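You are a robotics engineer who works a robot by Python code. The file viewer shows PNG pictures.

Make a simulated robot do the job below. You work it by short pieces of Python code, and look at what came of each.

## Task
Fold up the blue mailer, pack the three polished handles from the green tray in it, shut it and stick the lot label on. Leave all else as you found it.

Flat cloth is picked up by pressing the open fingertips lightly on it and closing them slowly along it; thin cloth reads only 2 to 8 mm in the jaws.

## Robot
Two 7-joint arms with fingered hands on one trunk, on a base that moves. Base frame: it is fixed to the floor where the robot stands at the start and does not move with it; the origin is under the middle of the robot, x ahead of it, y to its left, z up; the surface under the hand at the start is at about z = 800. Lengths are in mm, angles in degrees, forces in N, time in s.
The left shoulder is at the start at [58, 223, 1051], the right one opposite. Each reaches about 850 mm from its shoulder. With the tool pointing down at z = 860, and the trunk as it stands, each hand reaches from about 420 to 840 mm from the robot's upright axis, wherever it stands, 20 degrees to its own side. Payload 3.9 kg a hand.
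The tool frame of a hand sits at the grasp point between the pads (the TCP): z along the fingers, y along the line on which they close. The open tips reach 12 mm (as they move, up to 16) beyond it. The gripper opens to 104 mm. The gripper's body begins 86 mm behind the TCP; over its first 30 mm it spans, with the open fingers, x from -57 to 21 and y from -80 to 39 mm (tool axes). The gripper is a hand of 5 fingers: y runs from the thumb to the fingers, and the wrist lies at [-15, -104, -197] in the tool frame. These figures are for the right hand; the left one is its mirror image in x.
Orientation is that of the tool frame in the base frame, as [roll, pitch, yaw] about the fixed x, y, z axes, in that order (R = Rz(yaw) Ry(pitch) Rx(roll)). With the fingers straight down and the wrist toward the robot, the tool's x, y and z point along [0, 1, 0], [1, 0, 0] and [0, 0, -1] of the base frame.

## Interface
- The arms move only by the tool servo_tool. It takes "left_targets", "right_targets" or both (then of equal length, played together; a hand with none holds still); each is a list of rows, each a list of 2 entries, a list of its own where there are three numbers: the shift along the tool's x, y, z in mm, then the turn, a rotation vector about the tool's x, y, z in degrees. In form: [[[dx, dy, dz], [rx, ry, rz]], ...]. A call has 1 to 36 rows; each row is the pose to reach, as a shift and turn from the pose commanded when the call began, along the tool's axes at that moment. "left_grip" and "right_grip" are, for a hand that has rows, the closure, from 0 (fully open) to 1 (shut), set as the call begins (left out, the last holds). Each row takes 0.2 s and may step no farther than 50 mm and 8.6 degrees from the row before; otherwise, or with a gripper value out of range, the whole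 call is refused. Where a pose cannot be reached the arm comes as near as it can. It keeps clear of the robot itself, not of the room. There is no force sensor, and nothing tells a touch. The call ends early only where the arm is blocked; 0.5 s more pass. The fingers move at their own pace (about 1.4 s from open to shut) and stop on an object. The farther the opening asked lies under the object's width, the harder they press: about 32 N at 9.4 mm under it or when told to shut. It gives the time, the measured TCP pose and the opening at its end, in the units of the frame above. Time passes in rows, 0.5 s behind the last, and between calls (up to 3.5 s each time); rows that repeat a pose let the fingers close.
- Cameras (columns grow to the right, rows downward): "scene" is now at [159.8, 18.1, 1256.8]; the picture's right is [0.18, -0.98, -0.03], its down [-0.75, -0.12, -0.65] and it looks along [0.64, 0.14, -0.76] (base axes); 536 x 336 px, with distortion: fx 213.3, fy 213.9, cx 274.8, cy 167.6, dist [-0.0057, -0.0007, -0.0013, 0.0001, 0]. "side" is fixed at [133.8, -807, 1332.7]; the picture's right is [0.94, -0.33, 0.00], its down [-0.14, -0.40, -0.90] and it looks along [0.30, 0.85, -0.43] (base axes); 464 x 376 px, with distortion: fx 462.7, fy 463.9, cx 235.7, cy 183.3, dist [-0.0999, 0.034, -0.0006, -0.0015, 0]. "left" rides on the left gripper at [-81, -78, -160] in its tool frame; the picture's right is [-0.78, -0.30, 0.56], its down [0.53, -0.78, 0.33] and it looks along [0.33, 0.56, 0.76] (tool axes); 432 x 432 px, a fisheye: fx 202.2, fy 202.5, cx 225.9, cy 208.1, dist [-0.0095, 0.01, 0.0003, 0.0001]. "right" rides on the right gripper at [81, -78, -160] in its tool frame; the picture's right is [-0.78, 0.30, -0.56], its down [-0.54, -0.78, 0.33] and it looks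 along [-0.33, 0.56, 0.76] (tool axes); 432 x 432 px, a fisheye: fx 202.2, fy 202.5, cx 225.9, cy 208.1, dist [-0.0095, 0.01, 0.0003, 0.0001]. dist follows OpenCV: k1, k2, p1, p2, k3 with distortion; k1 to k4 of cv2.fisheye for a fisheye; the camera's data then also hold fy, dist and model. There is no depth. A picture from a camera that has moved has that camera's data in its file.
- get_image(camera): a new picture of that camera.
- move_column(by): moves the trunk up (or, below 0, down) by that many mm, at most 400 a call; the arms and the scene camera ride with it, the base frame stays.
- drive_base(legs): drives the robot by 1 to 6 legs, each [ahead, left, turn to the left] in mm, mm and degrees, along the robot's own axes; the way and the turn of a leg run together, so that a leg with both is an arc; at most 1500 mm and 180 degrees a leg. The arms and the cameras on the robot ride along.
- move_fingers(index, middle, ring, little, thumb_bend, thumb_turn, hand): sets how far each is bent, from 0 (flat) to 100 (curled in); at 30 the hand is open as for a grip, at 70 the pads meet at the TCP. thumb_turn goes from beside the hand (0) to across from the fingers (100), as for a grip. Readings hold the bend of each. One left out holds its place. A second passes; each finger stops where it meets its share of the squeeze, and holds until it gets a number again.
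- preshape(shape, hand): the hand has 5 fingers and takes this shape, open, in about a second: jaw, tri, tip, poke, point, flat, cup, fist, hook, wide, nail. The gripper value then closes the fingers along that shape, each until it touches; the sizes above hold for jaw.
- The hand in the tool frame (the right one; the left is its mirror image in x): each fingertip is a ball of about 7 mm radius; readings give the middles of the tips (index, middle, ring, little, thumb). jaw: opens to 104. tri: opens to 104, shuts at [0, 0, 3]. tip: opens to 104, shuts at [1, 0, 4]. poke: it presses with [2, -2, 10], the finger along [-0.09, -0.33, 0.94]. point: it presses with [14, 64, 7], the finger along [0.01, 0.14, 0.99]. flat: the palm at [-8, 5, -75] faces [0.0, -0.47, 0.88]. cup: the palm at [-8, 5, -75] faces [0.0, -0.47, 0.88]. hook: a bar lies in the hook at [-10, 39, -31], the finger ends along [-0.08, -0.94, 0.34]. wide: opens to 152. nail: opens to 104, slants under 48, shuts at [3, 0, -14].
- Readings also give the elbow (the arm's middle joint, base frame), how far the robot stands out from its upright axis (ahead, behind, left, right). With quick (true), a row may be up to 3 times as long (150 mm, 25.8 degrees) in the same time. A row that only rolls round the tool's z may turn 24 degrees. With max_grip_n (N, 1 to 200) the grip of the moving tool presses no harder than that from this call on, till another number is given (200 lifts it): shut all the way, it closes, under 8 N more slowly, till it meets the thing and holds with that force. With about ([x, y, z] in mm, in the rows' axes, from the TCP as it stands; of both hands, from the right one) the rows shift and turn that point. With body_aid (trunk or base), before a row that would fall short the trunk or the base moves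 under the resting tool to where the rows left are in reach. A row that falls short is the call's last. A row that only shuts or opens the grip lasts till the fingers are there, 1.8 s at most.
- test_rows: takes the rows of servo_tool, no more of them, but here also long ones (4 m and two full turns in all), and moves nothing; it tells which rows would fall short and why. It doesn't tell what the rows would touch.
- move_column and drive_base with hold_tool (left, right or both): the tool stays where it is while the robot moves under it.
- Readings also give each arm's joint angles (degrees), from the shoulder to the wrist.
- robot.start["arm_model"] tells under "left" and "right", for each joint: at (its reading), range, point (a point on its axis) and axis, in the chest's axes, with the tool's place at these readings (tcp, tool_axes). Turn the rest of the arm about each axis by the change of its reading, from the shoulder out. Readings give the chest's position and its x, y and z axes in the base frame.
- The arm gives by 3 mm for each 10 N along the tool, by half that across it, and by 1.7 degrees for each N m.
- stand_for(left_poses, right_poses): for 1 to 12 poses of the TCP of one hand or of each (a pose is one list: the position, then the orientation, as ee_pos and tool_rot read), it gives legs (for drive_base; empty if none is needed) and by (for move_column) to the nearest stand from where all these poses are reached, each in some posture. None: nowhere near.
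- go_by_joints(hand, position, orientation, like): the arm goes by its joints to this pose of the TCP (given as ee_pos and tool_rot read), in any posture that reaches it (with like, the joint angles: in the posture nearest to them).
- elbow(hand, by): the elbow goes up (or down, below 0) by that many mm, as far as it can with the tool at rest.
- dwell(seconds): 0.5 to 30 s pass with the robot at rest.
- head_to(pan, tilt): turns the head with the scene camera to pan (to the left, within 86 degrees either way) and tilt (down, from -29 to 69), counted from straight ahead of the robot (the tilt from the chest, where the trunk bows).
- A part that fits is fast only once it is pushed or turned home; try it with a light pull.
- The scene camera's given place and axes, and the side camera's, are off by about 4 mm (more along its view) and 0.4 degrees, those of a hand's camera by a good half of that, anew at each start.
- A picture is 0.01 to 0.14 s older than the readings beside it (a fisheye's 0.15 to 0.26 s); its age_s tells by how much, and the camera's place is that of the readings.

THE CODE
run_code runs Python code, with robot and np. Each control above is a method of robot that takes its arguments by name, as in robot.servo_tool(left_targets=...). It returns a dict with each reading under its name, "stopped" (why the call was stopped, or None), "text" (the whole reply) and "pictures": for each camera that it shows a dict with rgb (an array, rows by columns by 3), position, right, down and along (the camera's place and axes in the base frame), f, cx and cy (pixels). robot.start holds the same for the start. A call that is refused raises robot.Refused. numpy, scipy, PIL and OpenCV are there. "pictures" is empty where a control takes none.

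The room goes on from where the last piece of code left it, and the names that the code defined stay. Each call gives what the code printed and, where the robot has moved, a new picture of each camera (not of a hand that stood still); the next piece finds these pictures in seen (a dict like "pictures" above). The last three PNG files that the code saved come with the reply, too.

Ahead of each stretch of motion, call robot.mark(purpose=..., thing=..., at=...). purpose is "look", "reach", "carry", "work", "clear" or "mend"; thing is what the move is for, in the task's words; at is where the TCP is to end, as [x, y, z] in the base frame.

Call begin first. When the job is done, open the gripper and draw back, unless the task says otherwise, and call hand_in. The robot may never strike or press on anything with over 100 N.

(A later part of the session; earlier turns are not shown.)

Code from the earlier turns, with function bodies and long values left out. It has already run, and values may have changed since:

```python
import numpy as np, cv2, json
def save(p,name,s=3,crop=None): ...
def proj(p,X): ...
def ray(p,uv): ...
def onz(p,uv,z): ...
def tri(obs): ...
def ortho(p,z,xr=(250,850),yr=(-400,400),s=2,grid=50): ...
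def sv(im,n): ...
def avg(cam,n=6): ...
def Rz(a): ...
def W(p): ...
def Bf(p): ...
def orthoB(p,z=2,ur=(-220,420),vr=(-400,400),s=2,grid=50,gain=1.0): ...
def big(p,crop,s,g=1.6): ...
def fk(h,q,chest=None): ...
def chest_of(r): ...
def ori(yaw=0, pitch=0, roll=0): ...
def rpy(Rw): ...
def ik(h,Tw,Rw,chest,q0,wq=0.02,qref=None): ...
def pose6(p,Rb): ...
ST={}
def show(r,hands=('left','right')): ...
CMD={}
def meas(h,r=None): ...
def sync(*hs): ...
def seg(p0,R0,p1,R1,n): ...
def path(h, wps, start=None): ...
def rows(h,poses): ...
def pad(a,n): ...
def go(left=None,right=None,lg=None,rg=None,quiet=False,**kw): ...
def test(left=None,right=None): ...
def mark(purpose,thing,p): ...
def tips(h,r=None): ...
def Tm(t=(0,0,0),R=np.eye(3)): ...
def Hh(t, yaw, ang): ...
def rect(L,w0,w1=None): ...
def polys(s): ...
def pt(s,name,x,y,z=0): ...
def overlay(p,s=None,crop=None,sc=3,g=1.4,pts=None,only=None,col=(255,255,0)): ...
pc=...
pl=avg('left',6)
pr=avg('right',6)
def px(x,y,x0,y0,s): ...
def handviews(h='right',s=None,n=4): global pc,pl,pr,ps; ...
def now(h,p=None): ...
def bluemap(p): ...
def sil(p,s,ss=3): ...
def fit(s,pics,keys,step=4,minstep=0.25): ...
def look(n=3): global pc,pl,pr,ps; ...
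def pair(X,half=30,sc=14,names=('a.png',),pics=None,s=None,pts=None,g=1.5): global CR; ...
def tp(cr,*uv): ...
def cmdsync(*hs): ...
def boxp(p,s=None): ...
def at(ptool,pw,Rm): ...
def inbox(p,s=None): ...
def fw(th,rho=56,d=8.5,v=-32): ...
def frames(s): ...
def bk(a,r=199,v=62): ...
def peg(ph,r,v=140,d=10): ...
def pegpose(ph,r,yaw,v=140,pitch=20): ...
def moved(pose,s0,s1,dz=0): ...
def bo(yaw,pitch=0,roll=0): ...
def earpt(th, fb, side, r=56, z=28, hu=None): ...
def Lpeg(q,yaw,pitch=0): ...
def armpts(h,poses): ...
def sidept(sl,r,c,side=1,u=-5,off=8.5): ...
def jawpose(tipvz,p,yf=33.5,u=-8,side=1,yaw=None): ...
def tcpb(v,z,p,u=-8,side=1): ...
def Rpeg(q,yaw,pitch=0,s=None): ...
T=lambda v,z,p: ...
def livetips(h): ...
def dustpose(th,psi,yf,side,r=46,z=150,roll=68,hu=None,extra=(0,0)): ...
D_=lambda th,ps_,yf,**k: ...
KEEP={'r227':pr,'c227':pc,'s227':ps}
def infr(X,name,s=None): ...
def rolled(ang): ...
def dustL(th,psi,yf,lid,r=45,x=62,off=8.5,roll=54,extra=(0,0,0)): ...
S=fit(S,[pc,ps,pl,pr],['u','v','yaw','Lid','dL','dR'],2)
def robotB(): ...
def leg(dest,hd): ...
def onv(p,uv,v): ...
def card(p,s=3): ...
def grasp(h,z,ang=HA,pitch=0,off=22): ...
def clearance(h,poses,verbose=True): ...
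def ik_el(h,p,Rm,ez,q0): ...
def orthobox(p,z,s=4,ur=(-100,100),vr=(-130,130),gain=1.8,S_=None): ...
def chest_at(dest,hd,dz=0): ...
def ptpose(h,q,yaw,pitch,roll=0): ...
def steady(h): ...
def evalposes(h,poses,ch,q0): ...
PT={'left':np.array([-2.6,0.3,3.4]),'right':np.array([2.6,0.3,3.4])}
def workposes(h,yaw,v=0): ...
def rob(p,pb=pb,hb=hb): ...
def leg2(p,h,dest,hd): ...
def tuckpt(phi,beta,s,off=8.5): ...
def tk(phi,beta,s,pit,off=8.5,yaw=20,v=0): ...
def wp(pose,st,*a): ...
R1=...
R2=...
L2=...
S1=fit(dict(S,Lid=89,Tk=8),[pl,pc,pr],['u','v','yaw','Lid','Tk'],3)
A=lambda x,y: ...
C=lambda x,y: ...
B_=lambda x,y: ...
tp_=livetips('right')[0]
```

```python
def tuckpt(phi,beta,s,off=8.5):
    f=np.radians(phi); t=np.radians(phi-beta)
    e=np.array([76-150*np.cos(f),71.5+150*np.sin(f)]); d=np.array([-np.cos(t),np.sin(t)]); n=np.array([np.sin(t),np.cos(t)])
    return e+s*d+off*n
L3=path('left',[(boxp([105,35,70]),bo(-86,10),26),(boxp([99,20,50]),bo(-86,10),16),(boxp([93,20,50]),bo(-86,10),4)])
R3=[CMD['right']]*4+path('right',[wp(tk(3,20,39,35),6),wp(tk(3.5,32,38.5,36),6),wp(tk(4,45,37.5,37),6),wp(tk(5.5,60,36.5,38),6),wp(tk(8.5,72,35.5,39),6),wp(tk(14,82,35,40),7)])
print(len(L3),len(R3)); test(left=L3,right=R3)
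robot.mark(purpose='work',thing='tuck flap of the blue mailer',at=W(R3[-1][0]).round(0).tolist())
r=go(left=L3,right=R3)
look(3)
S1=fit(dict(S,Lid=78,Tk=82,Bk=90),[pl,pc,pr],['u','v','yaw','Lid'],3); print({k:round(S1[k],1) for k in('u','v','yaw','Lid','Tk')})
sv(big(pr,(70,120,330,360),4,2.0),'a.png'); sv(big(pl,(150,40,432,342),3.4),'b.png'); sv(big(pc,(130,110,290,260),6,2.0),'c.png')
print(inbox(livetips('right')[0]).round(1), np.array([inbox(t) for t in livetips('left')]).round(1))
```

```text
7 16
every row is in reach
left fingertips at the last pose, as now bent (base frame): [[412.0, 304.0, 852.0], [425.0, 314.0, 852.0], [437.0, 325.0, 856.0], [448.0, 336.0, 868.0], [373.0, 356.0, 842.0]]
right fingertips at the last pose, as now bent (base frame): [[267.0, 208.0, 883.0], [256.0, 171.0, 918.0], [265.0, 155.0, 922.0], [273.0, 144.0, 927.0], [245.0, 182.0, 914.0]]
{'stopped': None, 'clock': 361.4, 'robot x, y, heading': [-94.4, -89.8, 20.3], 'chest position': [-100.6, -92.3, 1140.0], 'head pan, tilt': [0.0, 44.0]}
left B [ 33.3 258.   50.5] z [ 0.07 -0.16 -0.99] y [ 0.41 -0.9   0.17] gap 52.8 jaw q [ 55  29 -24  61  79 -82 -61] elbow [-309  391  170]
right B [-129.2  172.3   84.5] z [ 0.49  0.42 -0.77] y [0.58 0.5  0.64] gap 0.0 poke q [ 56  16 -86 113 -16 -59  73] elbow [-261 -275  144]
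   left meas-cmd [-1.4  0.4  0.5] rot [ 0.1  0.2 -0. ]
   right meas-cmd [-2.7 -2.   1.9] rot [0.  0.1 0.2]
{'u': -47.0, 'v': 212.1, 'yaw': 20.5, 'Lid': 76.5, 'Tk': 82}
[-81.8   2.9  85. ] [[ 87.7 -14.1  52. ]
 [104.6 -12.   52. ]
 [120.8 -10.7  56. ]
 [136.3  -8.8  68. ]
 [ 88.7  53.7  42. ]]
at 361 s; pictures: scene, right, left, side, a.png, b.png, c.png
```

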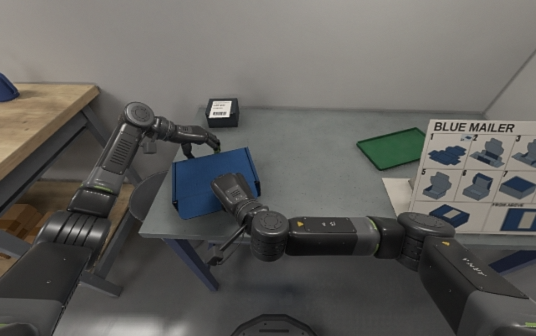

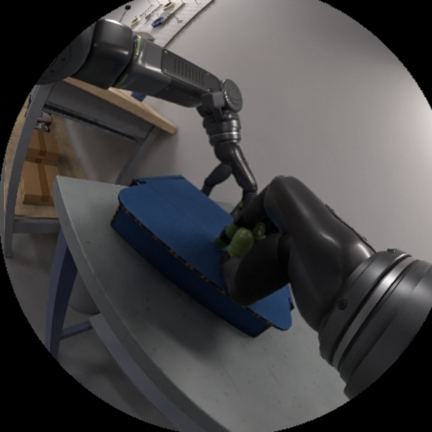

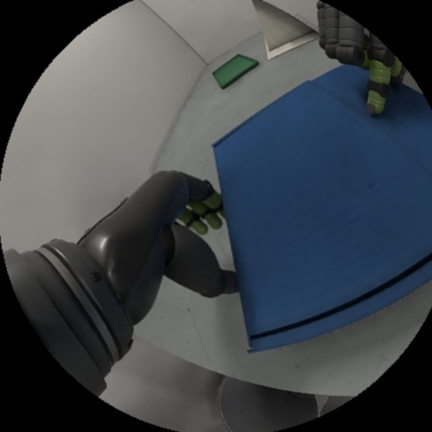

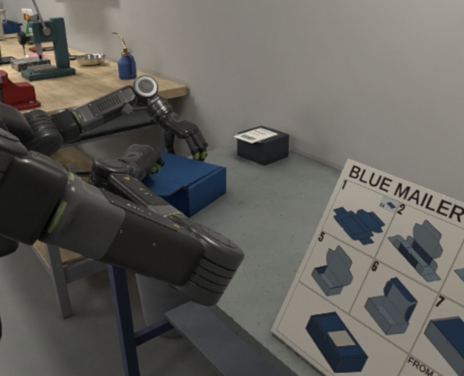

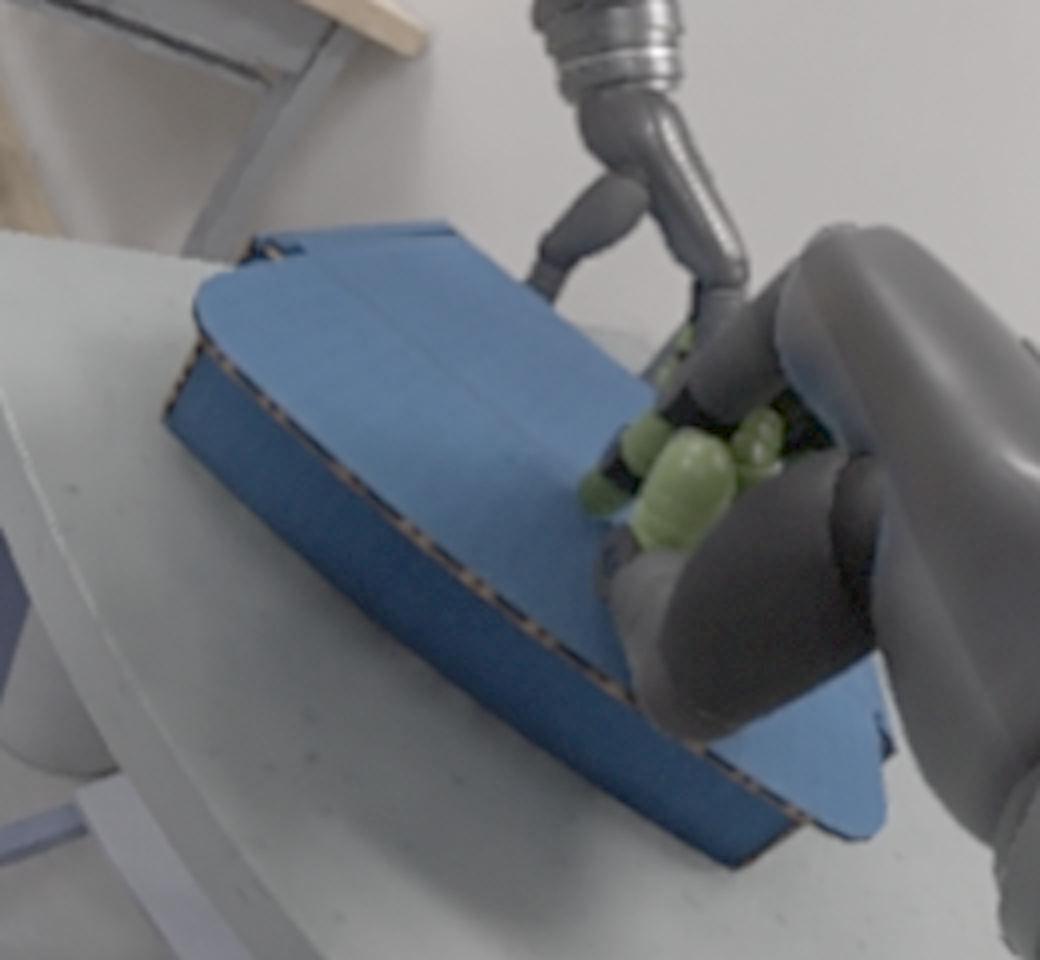

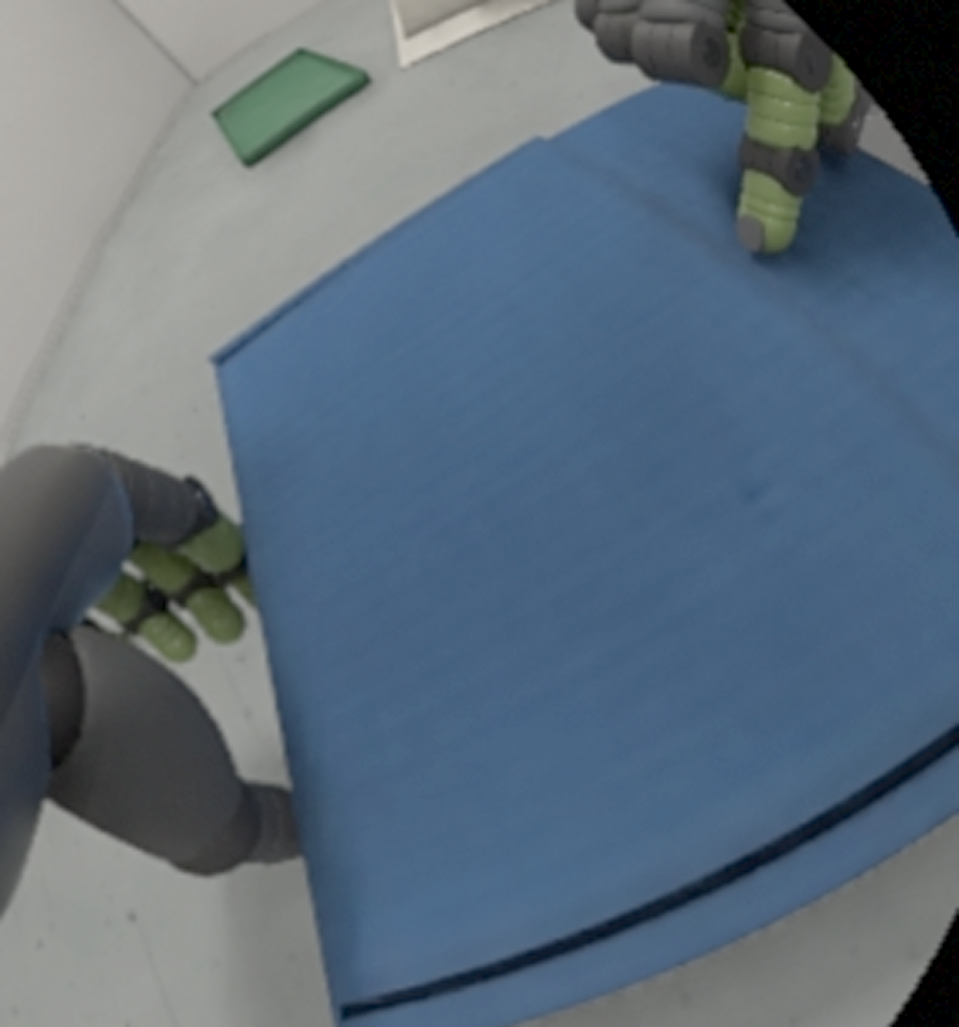

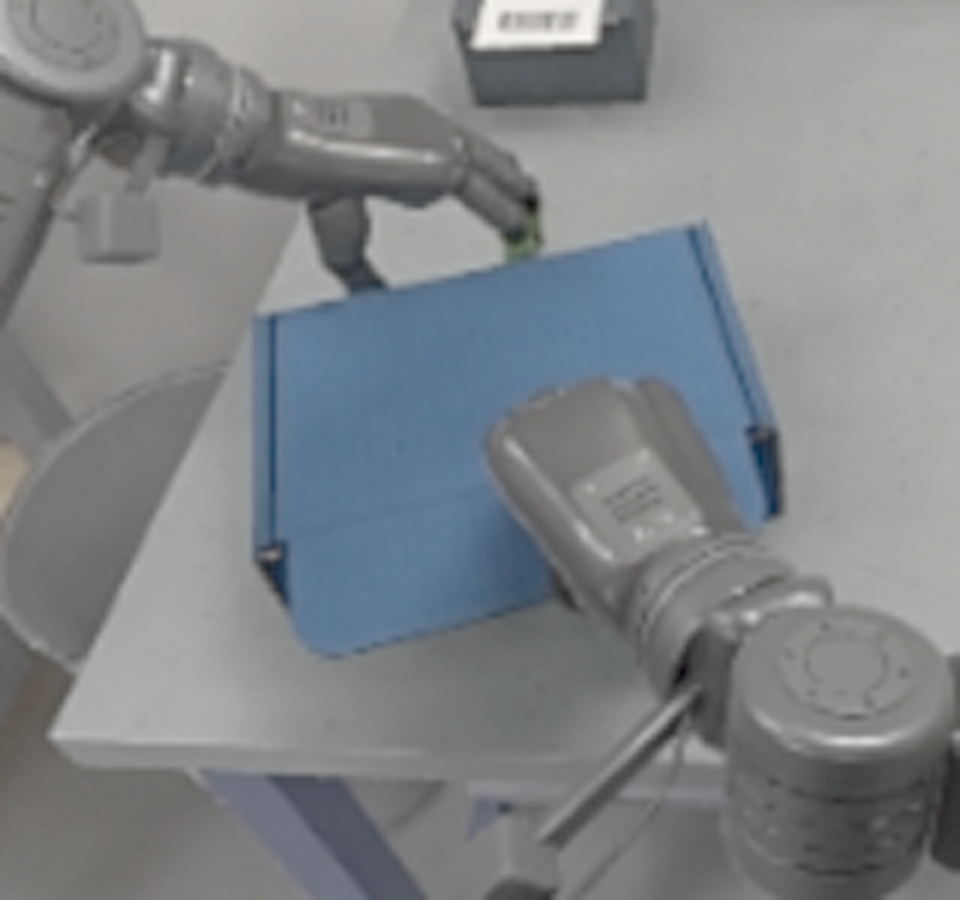

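```python
print(ST['right_fingertips'],ST['right_bend'])
print(tuckpt(14,82,35),inbox(tips('right')[0]).round(1),inbox(livetips('right')[0]).round(1))
for p_,R_ in R3[3:]: print(inbox(p_+R_@PT['right']).round(1))
KEEP['l361']=pl; KEEP['c361']=pc; KEEP['r361']=pr
A=lambda x,y:(pl,px(x,y,150,40,3.4)); C=lambda x,y:(pc,px(x,y,130,110,6)); B_=lambda x,y:(pr,px(x,y,70,120,4))
for n,ob in {'lid FR':[A(540,138),C(752,428)],'lid FL':[B_(293,244),C(274,540)],'crease L':[B_(303,253),C(286,538)],'wall BR':[A(212,360),C(704,221)],'tip corner R':[B_(878,825),A(665,85)],'tip L':[B_(197,305),C(305,652)]}.items():
    X,res=tri(ob); print(n,inbox(Bf(X)).round(1),np.array(res).tolist())
for tk_ in (10,20): sv(overlay(pr,dict(S,Lid=88,Bk=90,Tk=tk_),(70,120,330,360),4,2.0,only=['F','Tk','Lid']),f'a{tk_}.png')
```

```text
[[1.1, 6.0, 5.0], [-8.4, -2.7, -46.9], [-25.4, -7.5, -55.6], [-37.6, -8.3, -61.9], [5.4, -2.6, -40.9]] [65.0, 93.0, 95.0, 96.0, 100.0, 100.0]
[-90.53665247  78.52100547] [-83.4   0.9  84.5] [-81.8   2.9  85. ]
[-116.5    0.    82.3]
[-115.    -0.    79.2]
[-113.6    0.    76.1]
[-112.6   -0.    72.9]
[-111.6   -0.    69.8]
[-109.6   -0.    66.8]
[-107.5   -0.    63.8]
[-104.5   -0.    62.4]
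[-101.4   -0.    61.1]
[-98.6  -0.   63.4]
[-95.8  -0.   65.7]
[-93.2  -0.   72.1]
[-90.5  -0.   78.5]
lid FR [ -73.5 -105.6   76.3] [[1.2, 0.3], [0.2, -0.5]]
lid FL [-71.2 109.5  75. ] [[-0.2, -0.1], [0.1, -0.1]]
crease L [-72.3 104.5  75.5] [[-0.0, 0.0], [-0.0, 0.0]]
wall BR [  78.8 -116.    70.4] [[0.4, 0.1], [-0.0, -0.2]]
tip corner R [-125.7  -97.5   75.4] [[0.4, -0.1], [0.2, 0.2]]
tip L [-129.5   97.2   72.9] [[-1.9, -0.8], [0.6, -0.5]]
at 361 s; pictures: scene, side, a10.png, a20.png
```

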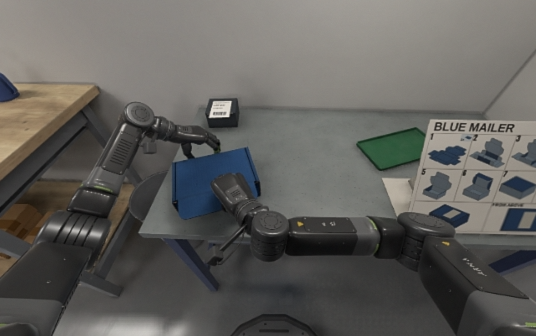

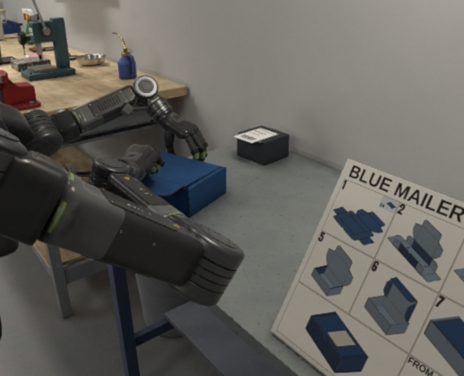

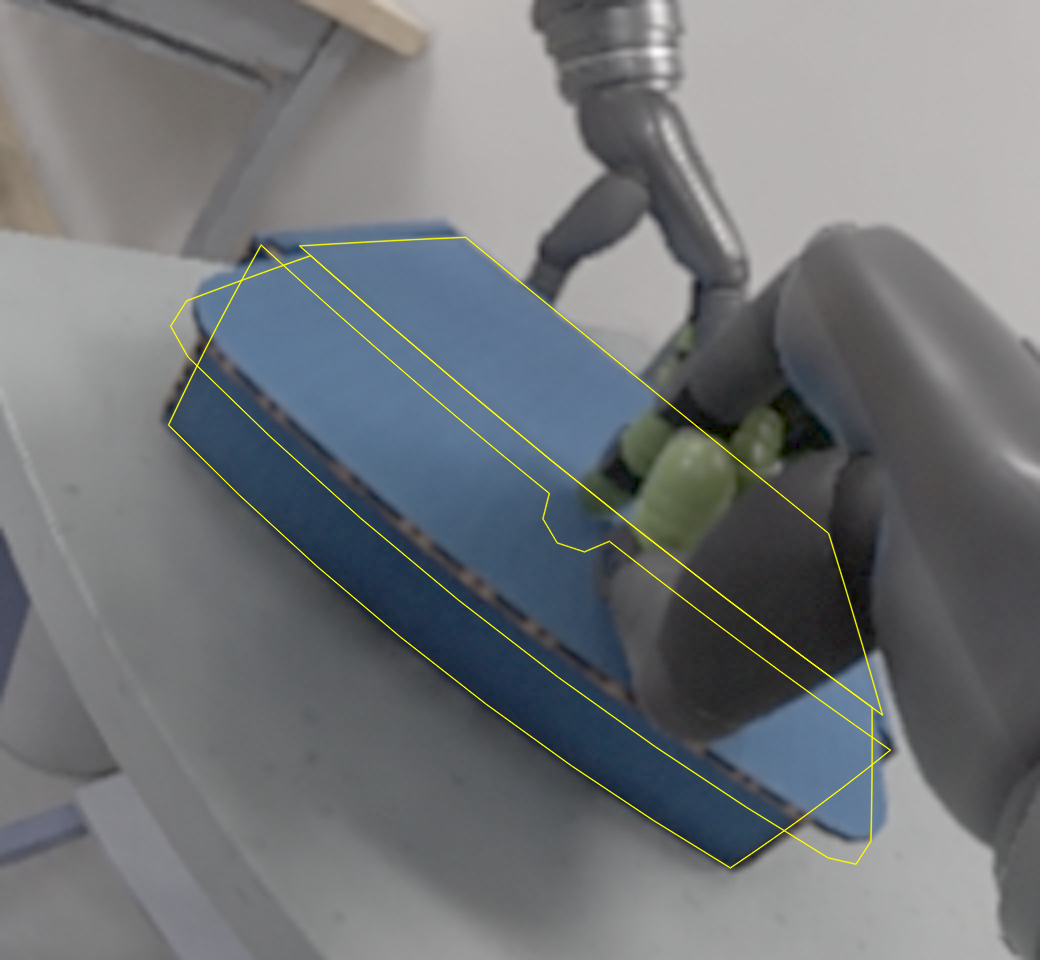

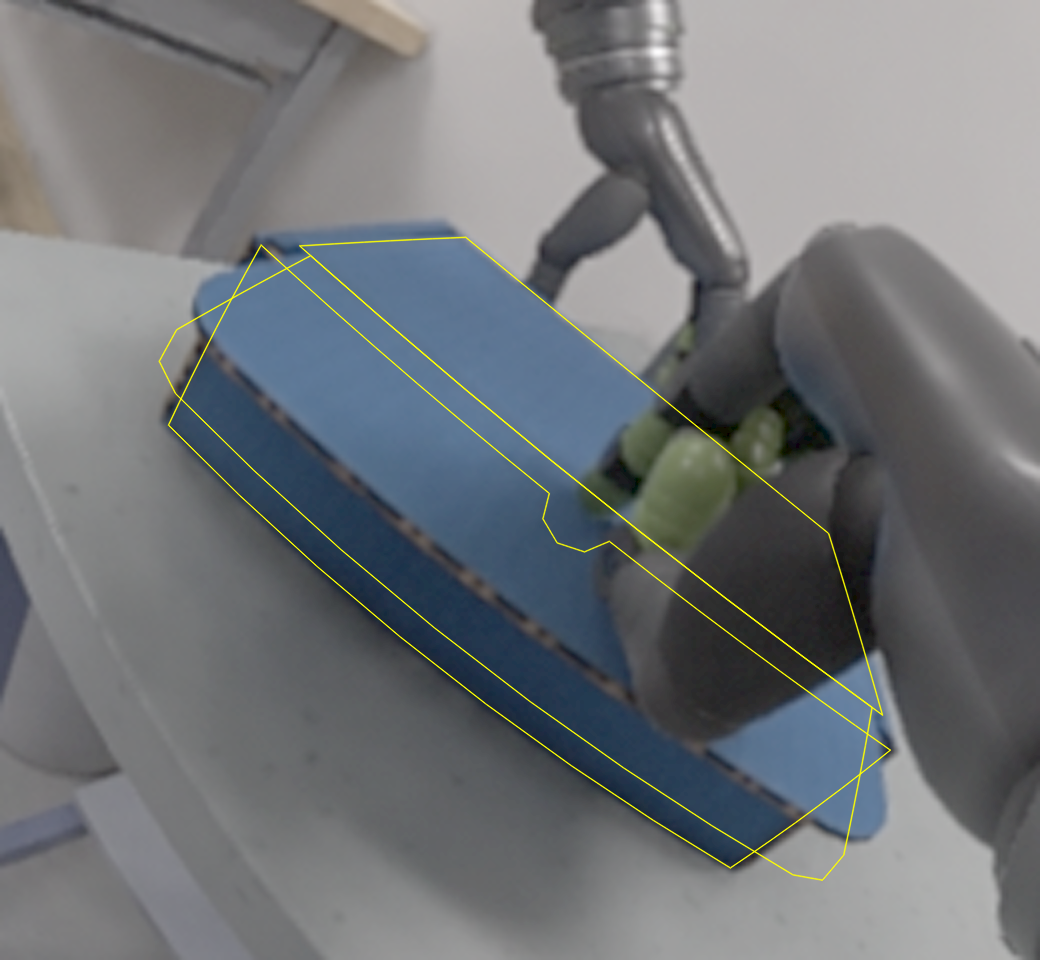

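```python
R4=path('right',[wp(ptpose('right',[-82,0,105],20,36),14),wp(ptpose('right',[-62,0,170],18,26),26),wp(ptpose('right',[-25,3,252],15,16),30)])
test(right=R4)
robot.mark(purpose='mend',thing='tuck flap of the blue mailer',at=W(R4[-1][0]).round(0).tolist())
r=go(right=R4)
r=robot.preshape(shape='jaw',hand='right'); show(r,('right',)); print(r['right_fingertips'],r['right_bend'])
look(3)
S.update(Bk=89.5,F=89)
S1=fit(dict(S,Lid=50,Tk=0),[pl,pc,pr],['u','v','yaw','Lid','Tk'],3); print({k:round(S1[k],1) for k in('u','v','yaw','Lid','Tk')})
sv(overlay(pr,S1,(20,140,320,420),3.5,2.0,only=['F','Tk','Lid']),'a.png'); sv(big(pl,(150,0,432,342),3),'b.png'); sv(overlay(pc,S1,(130,90,290,240),6,2.0,only=['F','Tk','Lid']),'c.png')
```

```text
every row is in reach
right fingertips at the last pose, as now bent (base frame): [[321.0, 253.0, 1054.0], [314.0, 228.0, 1101.0], [323.0, 214.0, 1107.0], [331.0, 204.0, 1114.0], [303.0, 239.0, 1095.0]]
{'stopped': None, 'clock': 363.5, 'robot x, y, heading': [-94.5, -89.9, 20.3], 'chest position': [-101.0, -91.8, 1140.0], 'head pan, tilt': [0.0, 44.0]}
right B [-65.6 199.2 255.1] z [ 0.22  0.16 -0.96] y [0.78 0.56 0.27] gap 0.0 poke q [ 86   0 -67  92  40 -80  52] elbow [-193 -185  301]
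   right meas-cmd [-0.6 -1.4  0.4] rot [-0.   0.2  0. ]
{'stopped': None, 'clock': 364.4, 'robot x, y, heading': [-94.5, -90.0, 20.3], 'chest position': [-100.8, -92.1, 1140.0], 'head pan, tilt': [0.0, 44.0]}
right B [-66.8 199.2 253.6] z [ 0.22  0.16 -0.96] y [0.78 0.56 0.27] gap 96.5 jaw q [ 86   0 -67  92  40 -80  52] elbow [-197 -184  302]
[[3.9, 53.6, 4.2], [-10.9, 55.1, 3.7], [-27.8, 53.7, 0.5], [-42.9, 48.1, -15.5], [-0.5, -56.1, 2.8]] [33.0, 33.0, 34.0, 41.0, 34.0, 98.0]
{'u': -47.4, 'v': 211.8, 'yaw': 20.9, 'Lid': 68.8, 'Tk': 9.0}
at 365 s; pictures: scene, right, side, a.png, b.png, c.png
```

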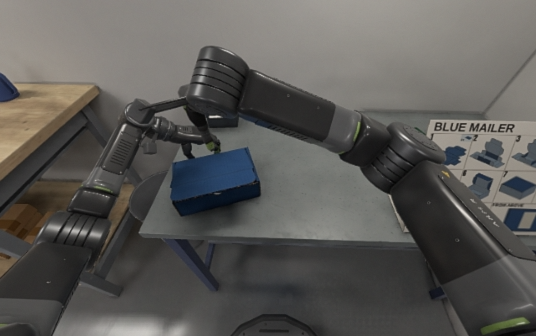

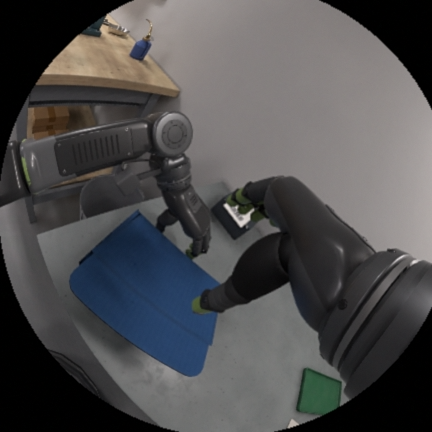

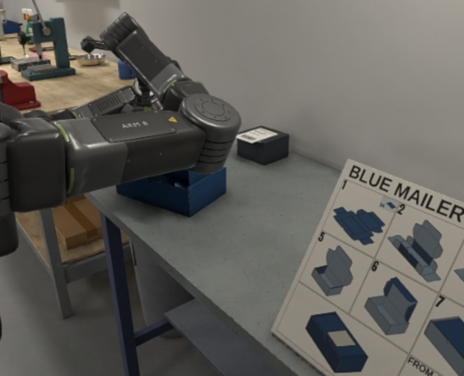

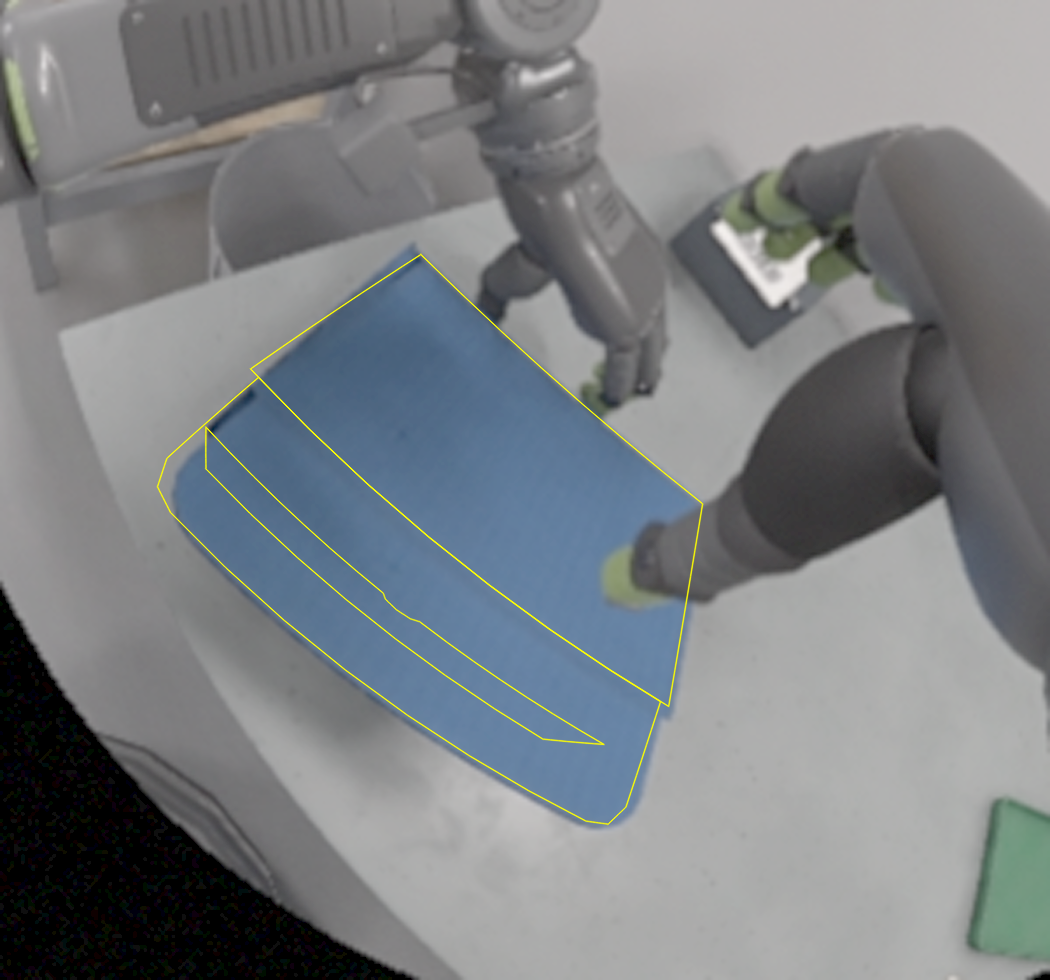

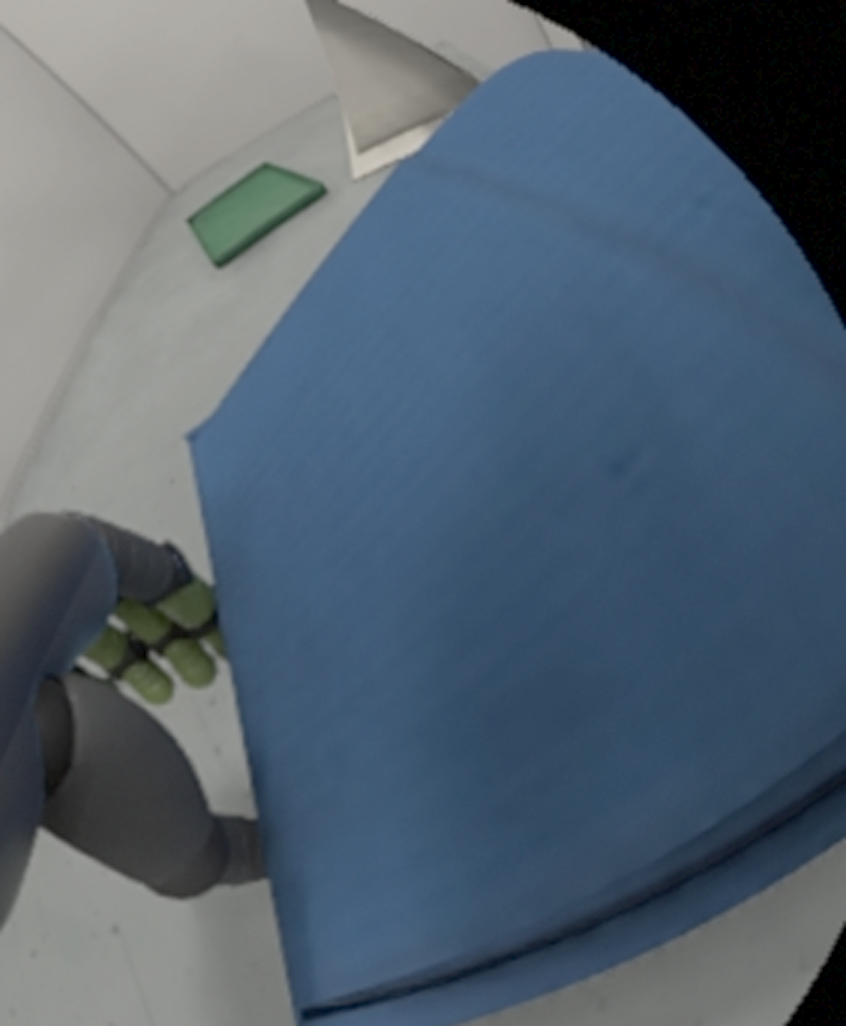

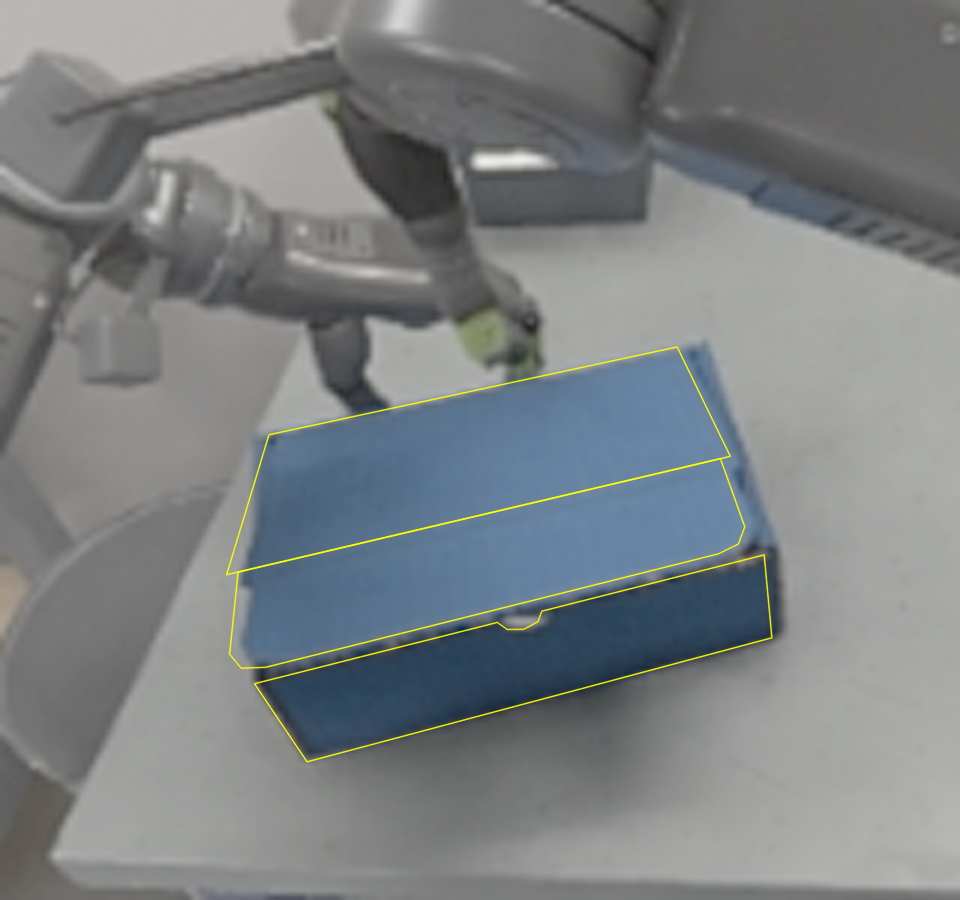

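```python
S.update(u=-43.1,v=207.4)
TH=np.array([0.3,-38.2,2.6])
def th(phi,beta,s,pit,off=9.5,yaw=20,v=0,d=(0,0)):
    q=tuckpt(phi,beta,s,off)+d; Rm=bo(yaw,pit); return at(TH,boxp([q[0],v,q[1]]),Rm),Rm
R5=path('right',[wp(th(19,3,56,20,45),28),wp(th(19,3,56,22,14),16),wp(th(11,5,56,25),12),wp(th(3.5,10,55.5,28),10),wp(th(3,21,54.5,32),7),wp(th(3.3,33,53,36),7),wp(th(4,46,52,40),7),wp(th(5.5,60,50.5,44),7)])
print(len(R5)); test(right=R5); armpts('right',R5[::4])
robot.mark(purpose='work',thing='tuck flap of the blue mailer',at=W(R5[-1][0]).round(0).tolist())
r=go(right=R5,rg=0.42)
look(3)
print(ST['right_fingertips'],ST['right_bend']); print(tuckpt(5.5,60,50.5,9.5),np.array([inbox(t) for t in livetips('right')]).round(1))
sv(overlay(pr,dict(S,Lid=85,Tk=60),(70,120,330,380),4,2.0,only=['F','Tk','Lid']),'a.png'); sv(big(pl,(150,0,432,342),3),'b.png'); sv(big(pc,(130,110,290,260),6,2.0),'c.png')
```

```text
19
every row is in reach
right fingertips at the last pose, as now bent (base frame): [[280.0, 253.0, 919.0], [295.0, 246.0, 919.0], [308.0, 235.0, 921.0], [313.0, 214.0, 932.0], [240.0, 179.0, 838.0]]
[ 83   1 -69  97  37 -79  54] err 0.0 elbow [-195. -193.  285.] wrist [-200.   90.  392.]
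[ 74   6 -76 110  23 -75  60] err 0.0 elbow [-209. -223.  228.] wrist [-245.   67.  310.]
[ 67   9 -81 113  12 -72  63] err 0.0 elbow [-223. -237.  195.] wrist [-264.   57.  259.]
[ 63  11 -84 113   2 -68  67] err 0.0 elbow [-238. -248.  170.] wrist [-274.   49.  218.]
[ 57  13 -86 112 -13 -61  72] err 0.0 elbow [-256. -261.  144.] wrist [-281.   40.  175.]
{'stopped': None, 'clock': 369.1, 'robot x, y, heading': [-94.5, -90.0, 20.3], 'chest position': [-102.2, -92.3, 1139.6], 'head pan, tilt': [0.0, 44.0]}
right B [-130.8  182.8   78.7] z [ 0.53  0.45 -0.72] y [0.55 0.47 0.69] gap 62.7 jaw q [ 55  14 -88 110 -24 -57  77] elbow [-268 -269  132]
   right meas-cmd [-4.  -2.5  0. ] rot [-0.3  0.3 -0.1]
[[6.2, 37.1, 3.5], [-11.1, 38.1, 3.8], [-27.2, 37.9, 0.2], [-42.6, 39.8, -11.8], [0.6, -39.7, 2.7]] [47.0, 47.0, 46.0, 47.0, 46.0, 99.0]
[-110.36902644   50.28070728] [[ -62.1   24.8  103. ]
 [ -56.6    9.1  104. ]
 [ -53.1   -7.6  107. ]
 [ -54.6  -24.1  117. ]
 [-114.     0.6   50. ]]
at 369 s; pictures: scene, right, side, a.png, b.png, c.png
```

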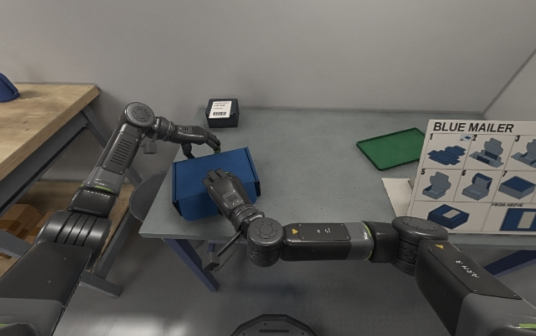

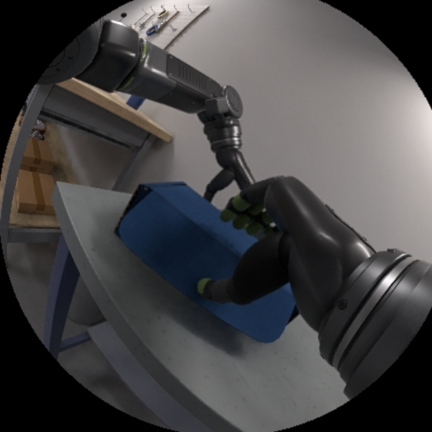

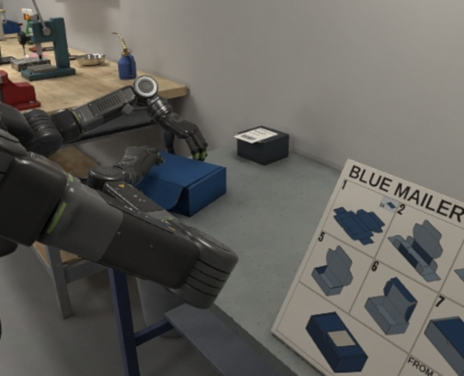

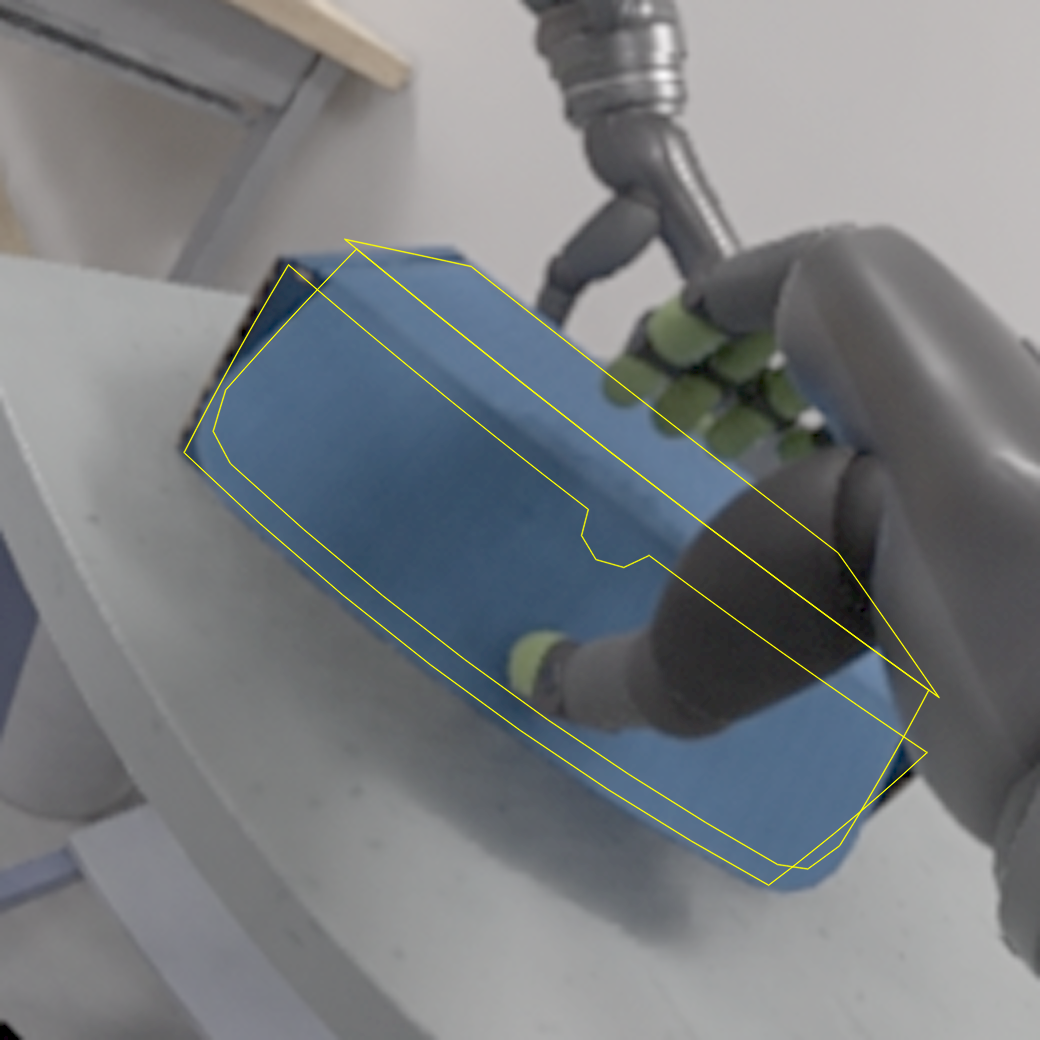

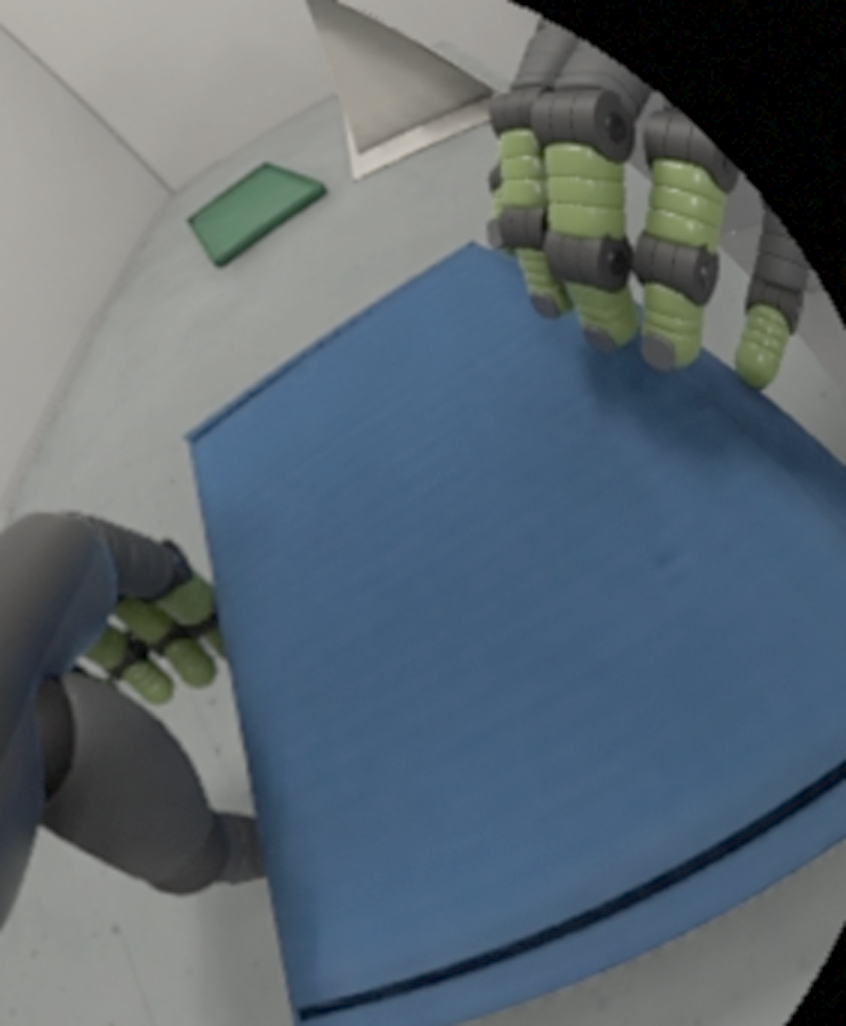

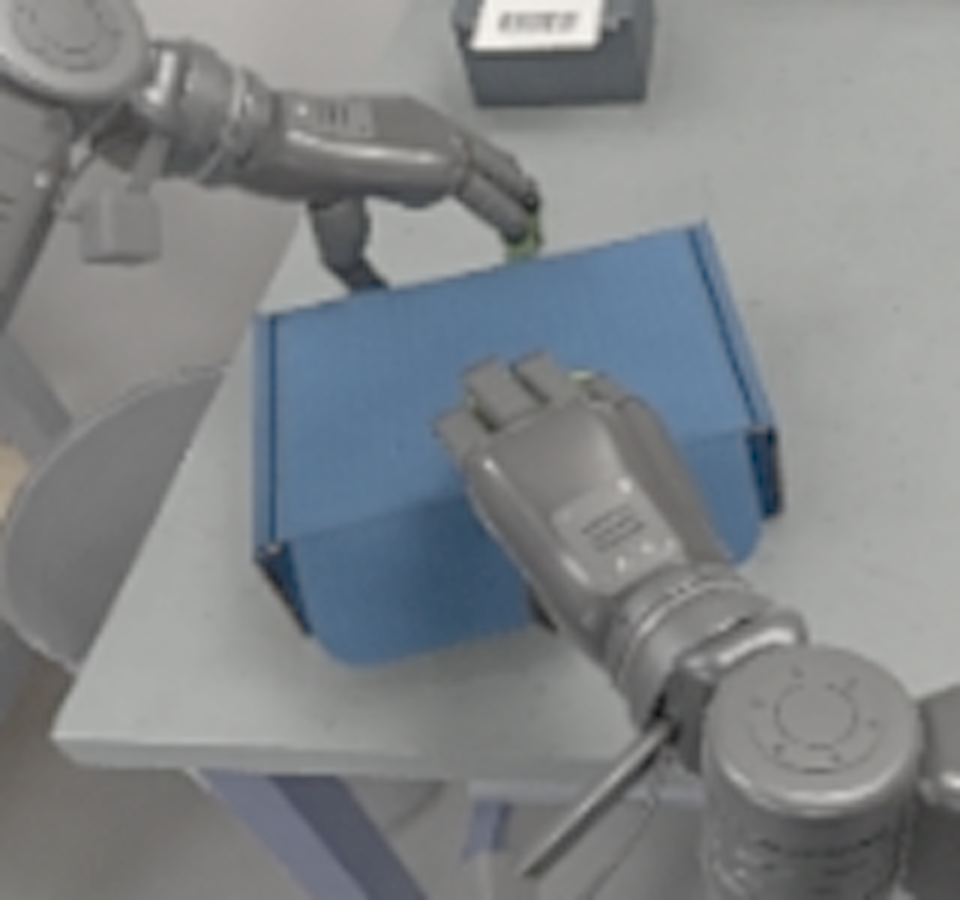

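```python
KEEP['r369']=pr; KEEP['c369']=pc; KEEP['l369']=pl
def prof(p,uv,v):
    # where the pixel's ray meets the box plane at lateral place v
    o=inbox(Bf(p['position'])); d=inbox(Bf(p['position']+100*ray(p,uv)))-o; return (o+d*(v-o[1])/d[1]).round(1)
C=lambda x,y:(pc,px(x,y,130,110,6)); B_=lambda x,y:(pr,px(x,y,70,120,4))
for n,ob in {'crease L':[B_(325,272),C(290,541)],'tip L':[B_(200,470),C(342,661)],'tip R':[B_(800,892),C(738,563)],'wall FL top':[B_(281,258),C(258,552)],'wall FL bot':[B_(182,448),C(305,636)]}.items():
    X,res=tri(ob); print(n,inbox(Bf(X)).round(1),np.array(res).tolist())
print('crease',prof(*B_(325,272),102),'edge',prof(*B_(215,390),101),'wall top',prof(*B_(281,258),117), 'thumb',prof(*B_(543,664),0.6))
print(inbox(Bf(pr['position'])).round(0))
sv(overlay(pr,dict(S,Lid=88.3,Tk=52),(90,150,230,300),7,2.0,only=['F','Tk','Lid'],pts=livetips('right')),'a.png')
```

```text
crease L [-78.6 102.8  77.3] [[0.3, 0.2], [-0.2, 0.1]]
tip L [-109.9   95.4   24.7] [[-1.8, -1.1], [0.8, -0.4]]
tip R [-127.1  -84.7   41.9] [[-0.2, -1.3], [0.4, 0.4]]
wall FL top [-75.1 118.1  70.9] [[0.2, 0.1], [-0.1, 0.1]]
wall FL bot [-75.5 118.2   1.2] [[-1.5, -0.8], [0.7, -0.4]]
crease [-81.8 102.   78.3] edge [-107.4  101.    44.4] wall top [-78.  117.   71.8] thumb [-127.     0.6   55.6]
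[-274.   26.  143.]
at 369 s; pictures: scene, side, a.png
```

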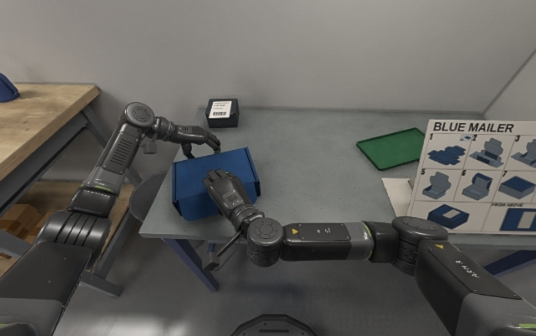

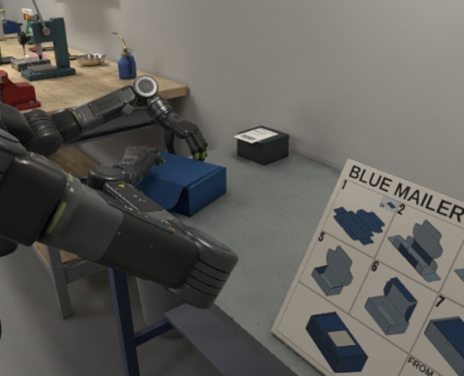

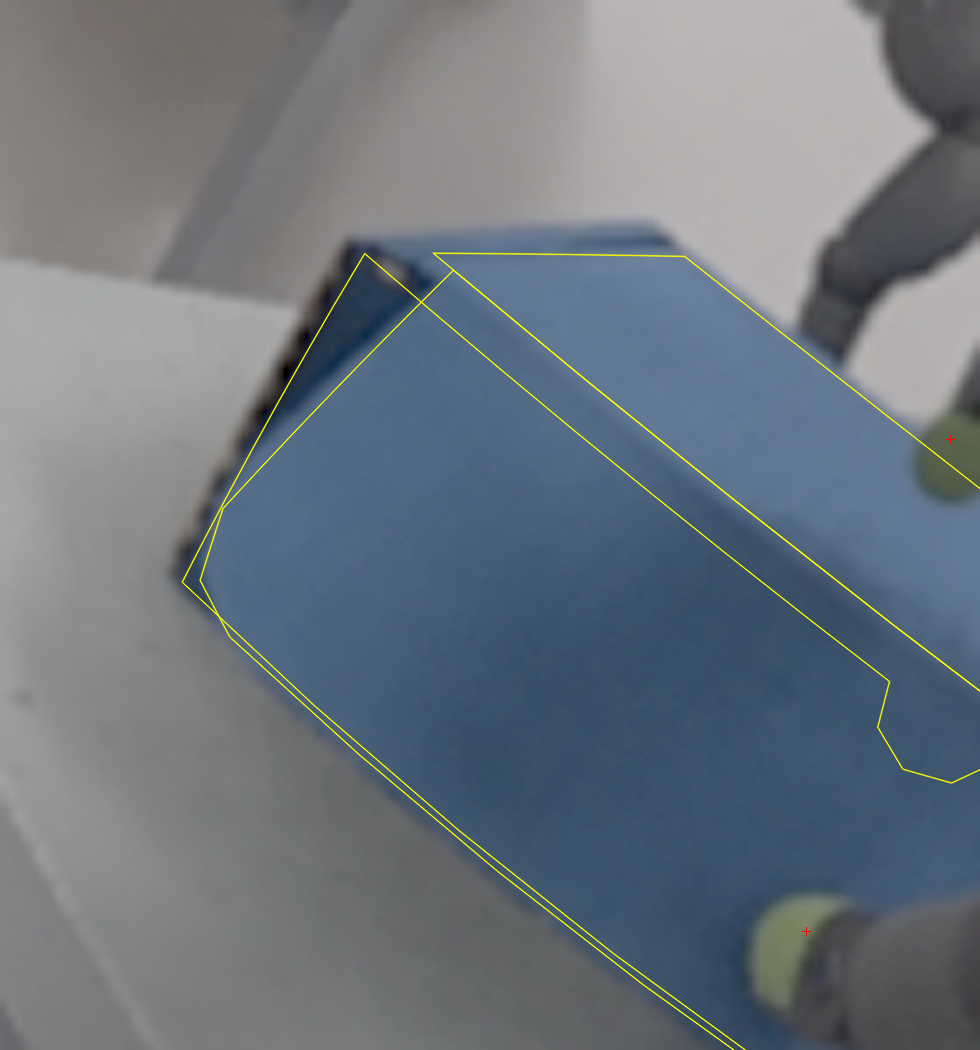

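```python
D=(3,0)
R6=path('right',[wp(th(3.5,64,45,44,d=D),5),wp(th(6.5,74,44,44,d=D),5),wp(th(12,82,43.5,44,d=D),6),wp(th(18.5,89,43,44,d=D),6)])
print(len(R6)); 
for p_,R_ in [CMD['right']]+R6: print(inbox(p_+R_@TH).round(1),end=' ')
r=go(right=R6)
look(3)
print(ST['right_fingertips'],ST['right_bend']); print(tuckpt(18.5,89,43,9.5),np.array([inbox(t) for t in livetips('right')]).round(1))
sv(overlay(pr,dict(S,Lid=72,Tk=89),(70,120,330,380),4,2.0,only=['F','Tk','Lid']),'a.png'); sv(overlay(pl,dict(S,Lid=72,Tk=89),(150,0,432,342),3,only=['Lid']),'b.png'); sv(big(pc,(130,110,290,260),6,2.0),'c.png')
```

```text
11
[-110.4   -0.    50.3] [-107.3   -0.    48.9] [-104.2   -0.    47.5] [-101.1    0.    46.2] [-98.4   0.   48.8] [-95.7   0.   51.5] [-94.3   0.   56. ] [-92.9   0.   60.5] [-91.5   0.   65.1] [-89.9   0.   70.6] [-88.2  -0.   76.2] [-86.6   0.   81.7] {'stopped': None, 'clock': 371.8, 'robot x, y, heading': [-94.5, -89.9, 20.3], 'chest position': [-101.7, -92.5, 1139.3], 'head pan, tilt': [0.0, 44.0]}
right B [-107.1  192.5  110.3] z [ 0.53  0.45 -0.72] y [0.55 0.46 0.7 ] gap 56.9 jaw q [ 59  13 -85 109 -18 -57  75] elbow [-249 -258  156]
   right meas-cmd [-2.6 -1.1  0.2] rot [ 0.1 -0.1 -0.2]
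[[6.2, 37.1, 3.5], [-11.1, 38.1, 3.8], [-27.2, 37.9, 0.2], [-42.6, 39.8, -11.8], [-0.8, -33.9, 3.7]] [47.0, 47.0, 46.0, 47.0, 49.0, 100.0]
[-89.55733739  81.73327951] [[-39.3  24.8 135. ]
 [-32.4   9.2 135. ]
 [-29.7  -6.8 138. ]
 [-31.1 -24.8 148. ]
 [-84.8   0.7  86. ]]
at 372 s; pictures: scene, right, side, a.png, b.png, c.png
```

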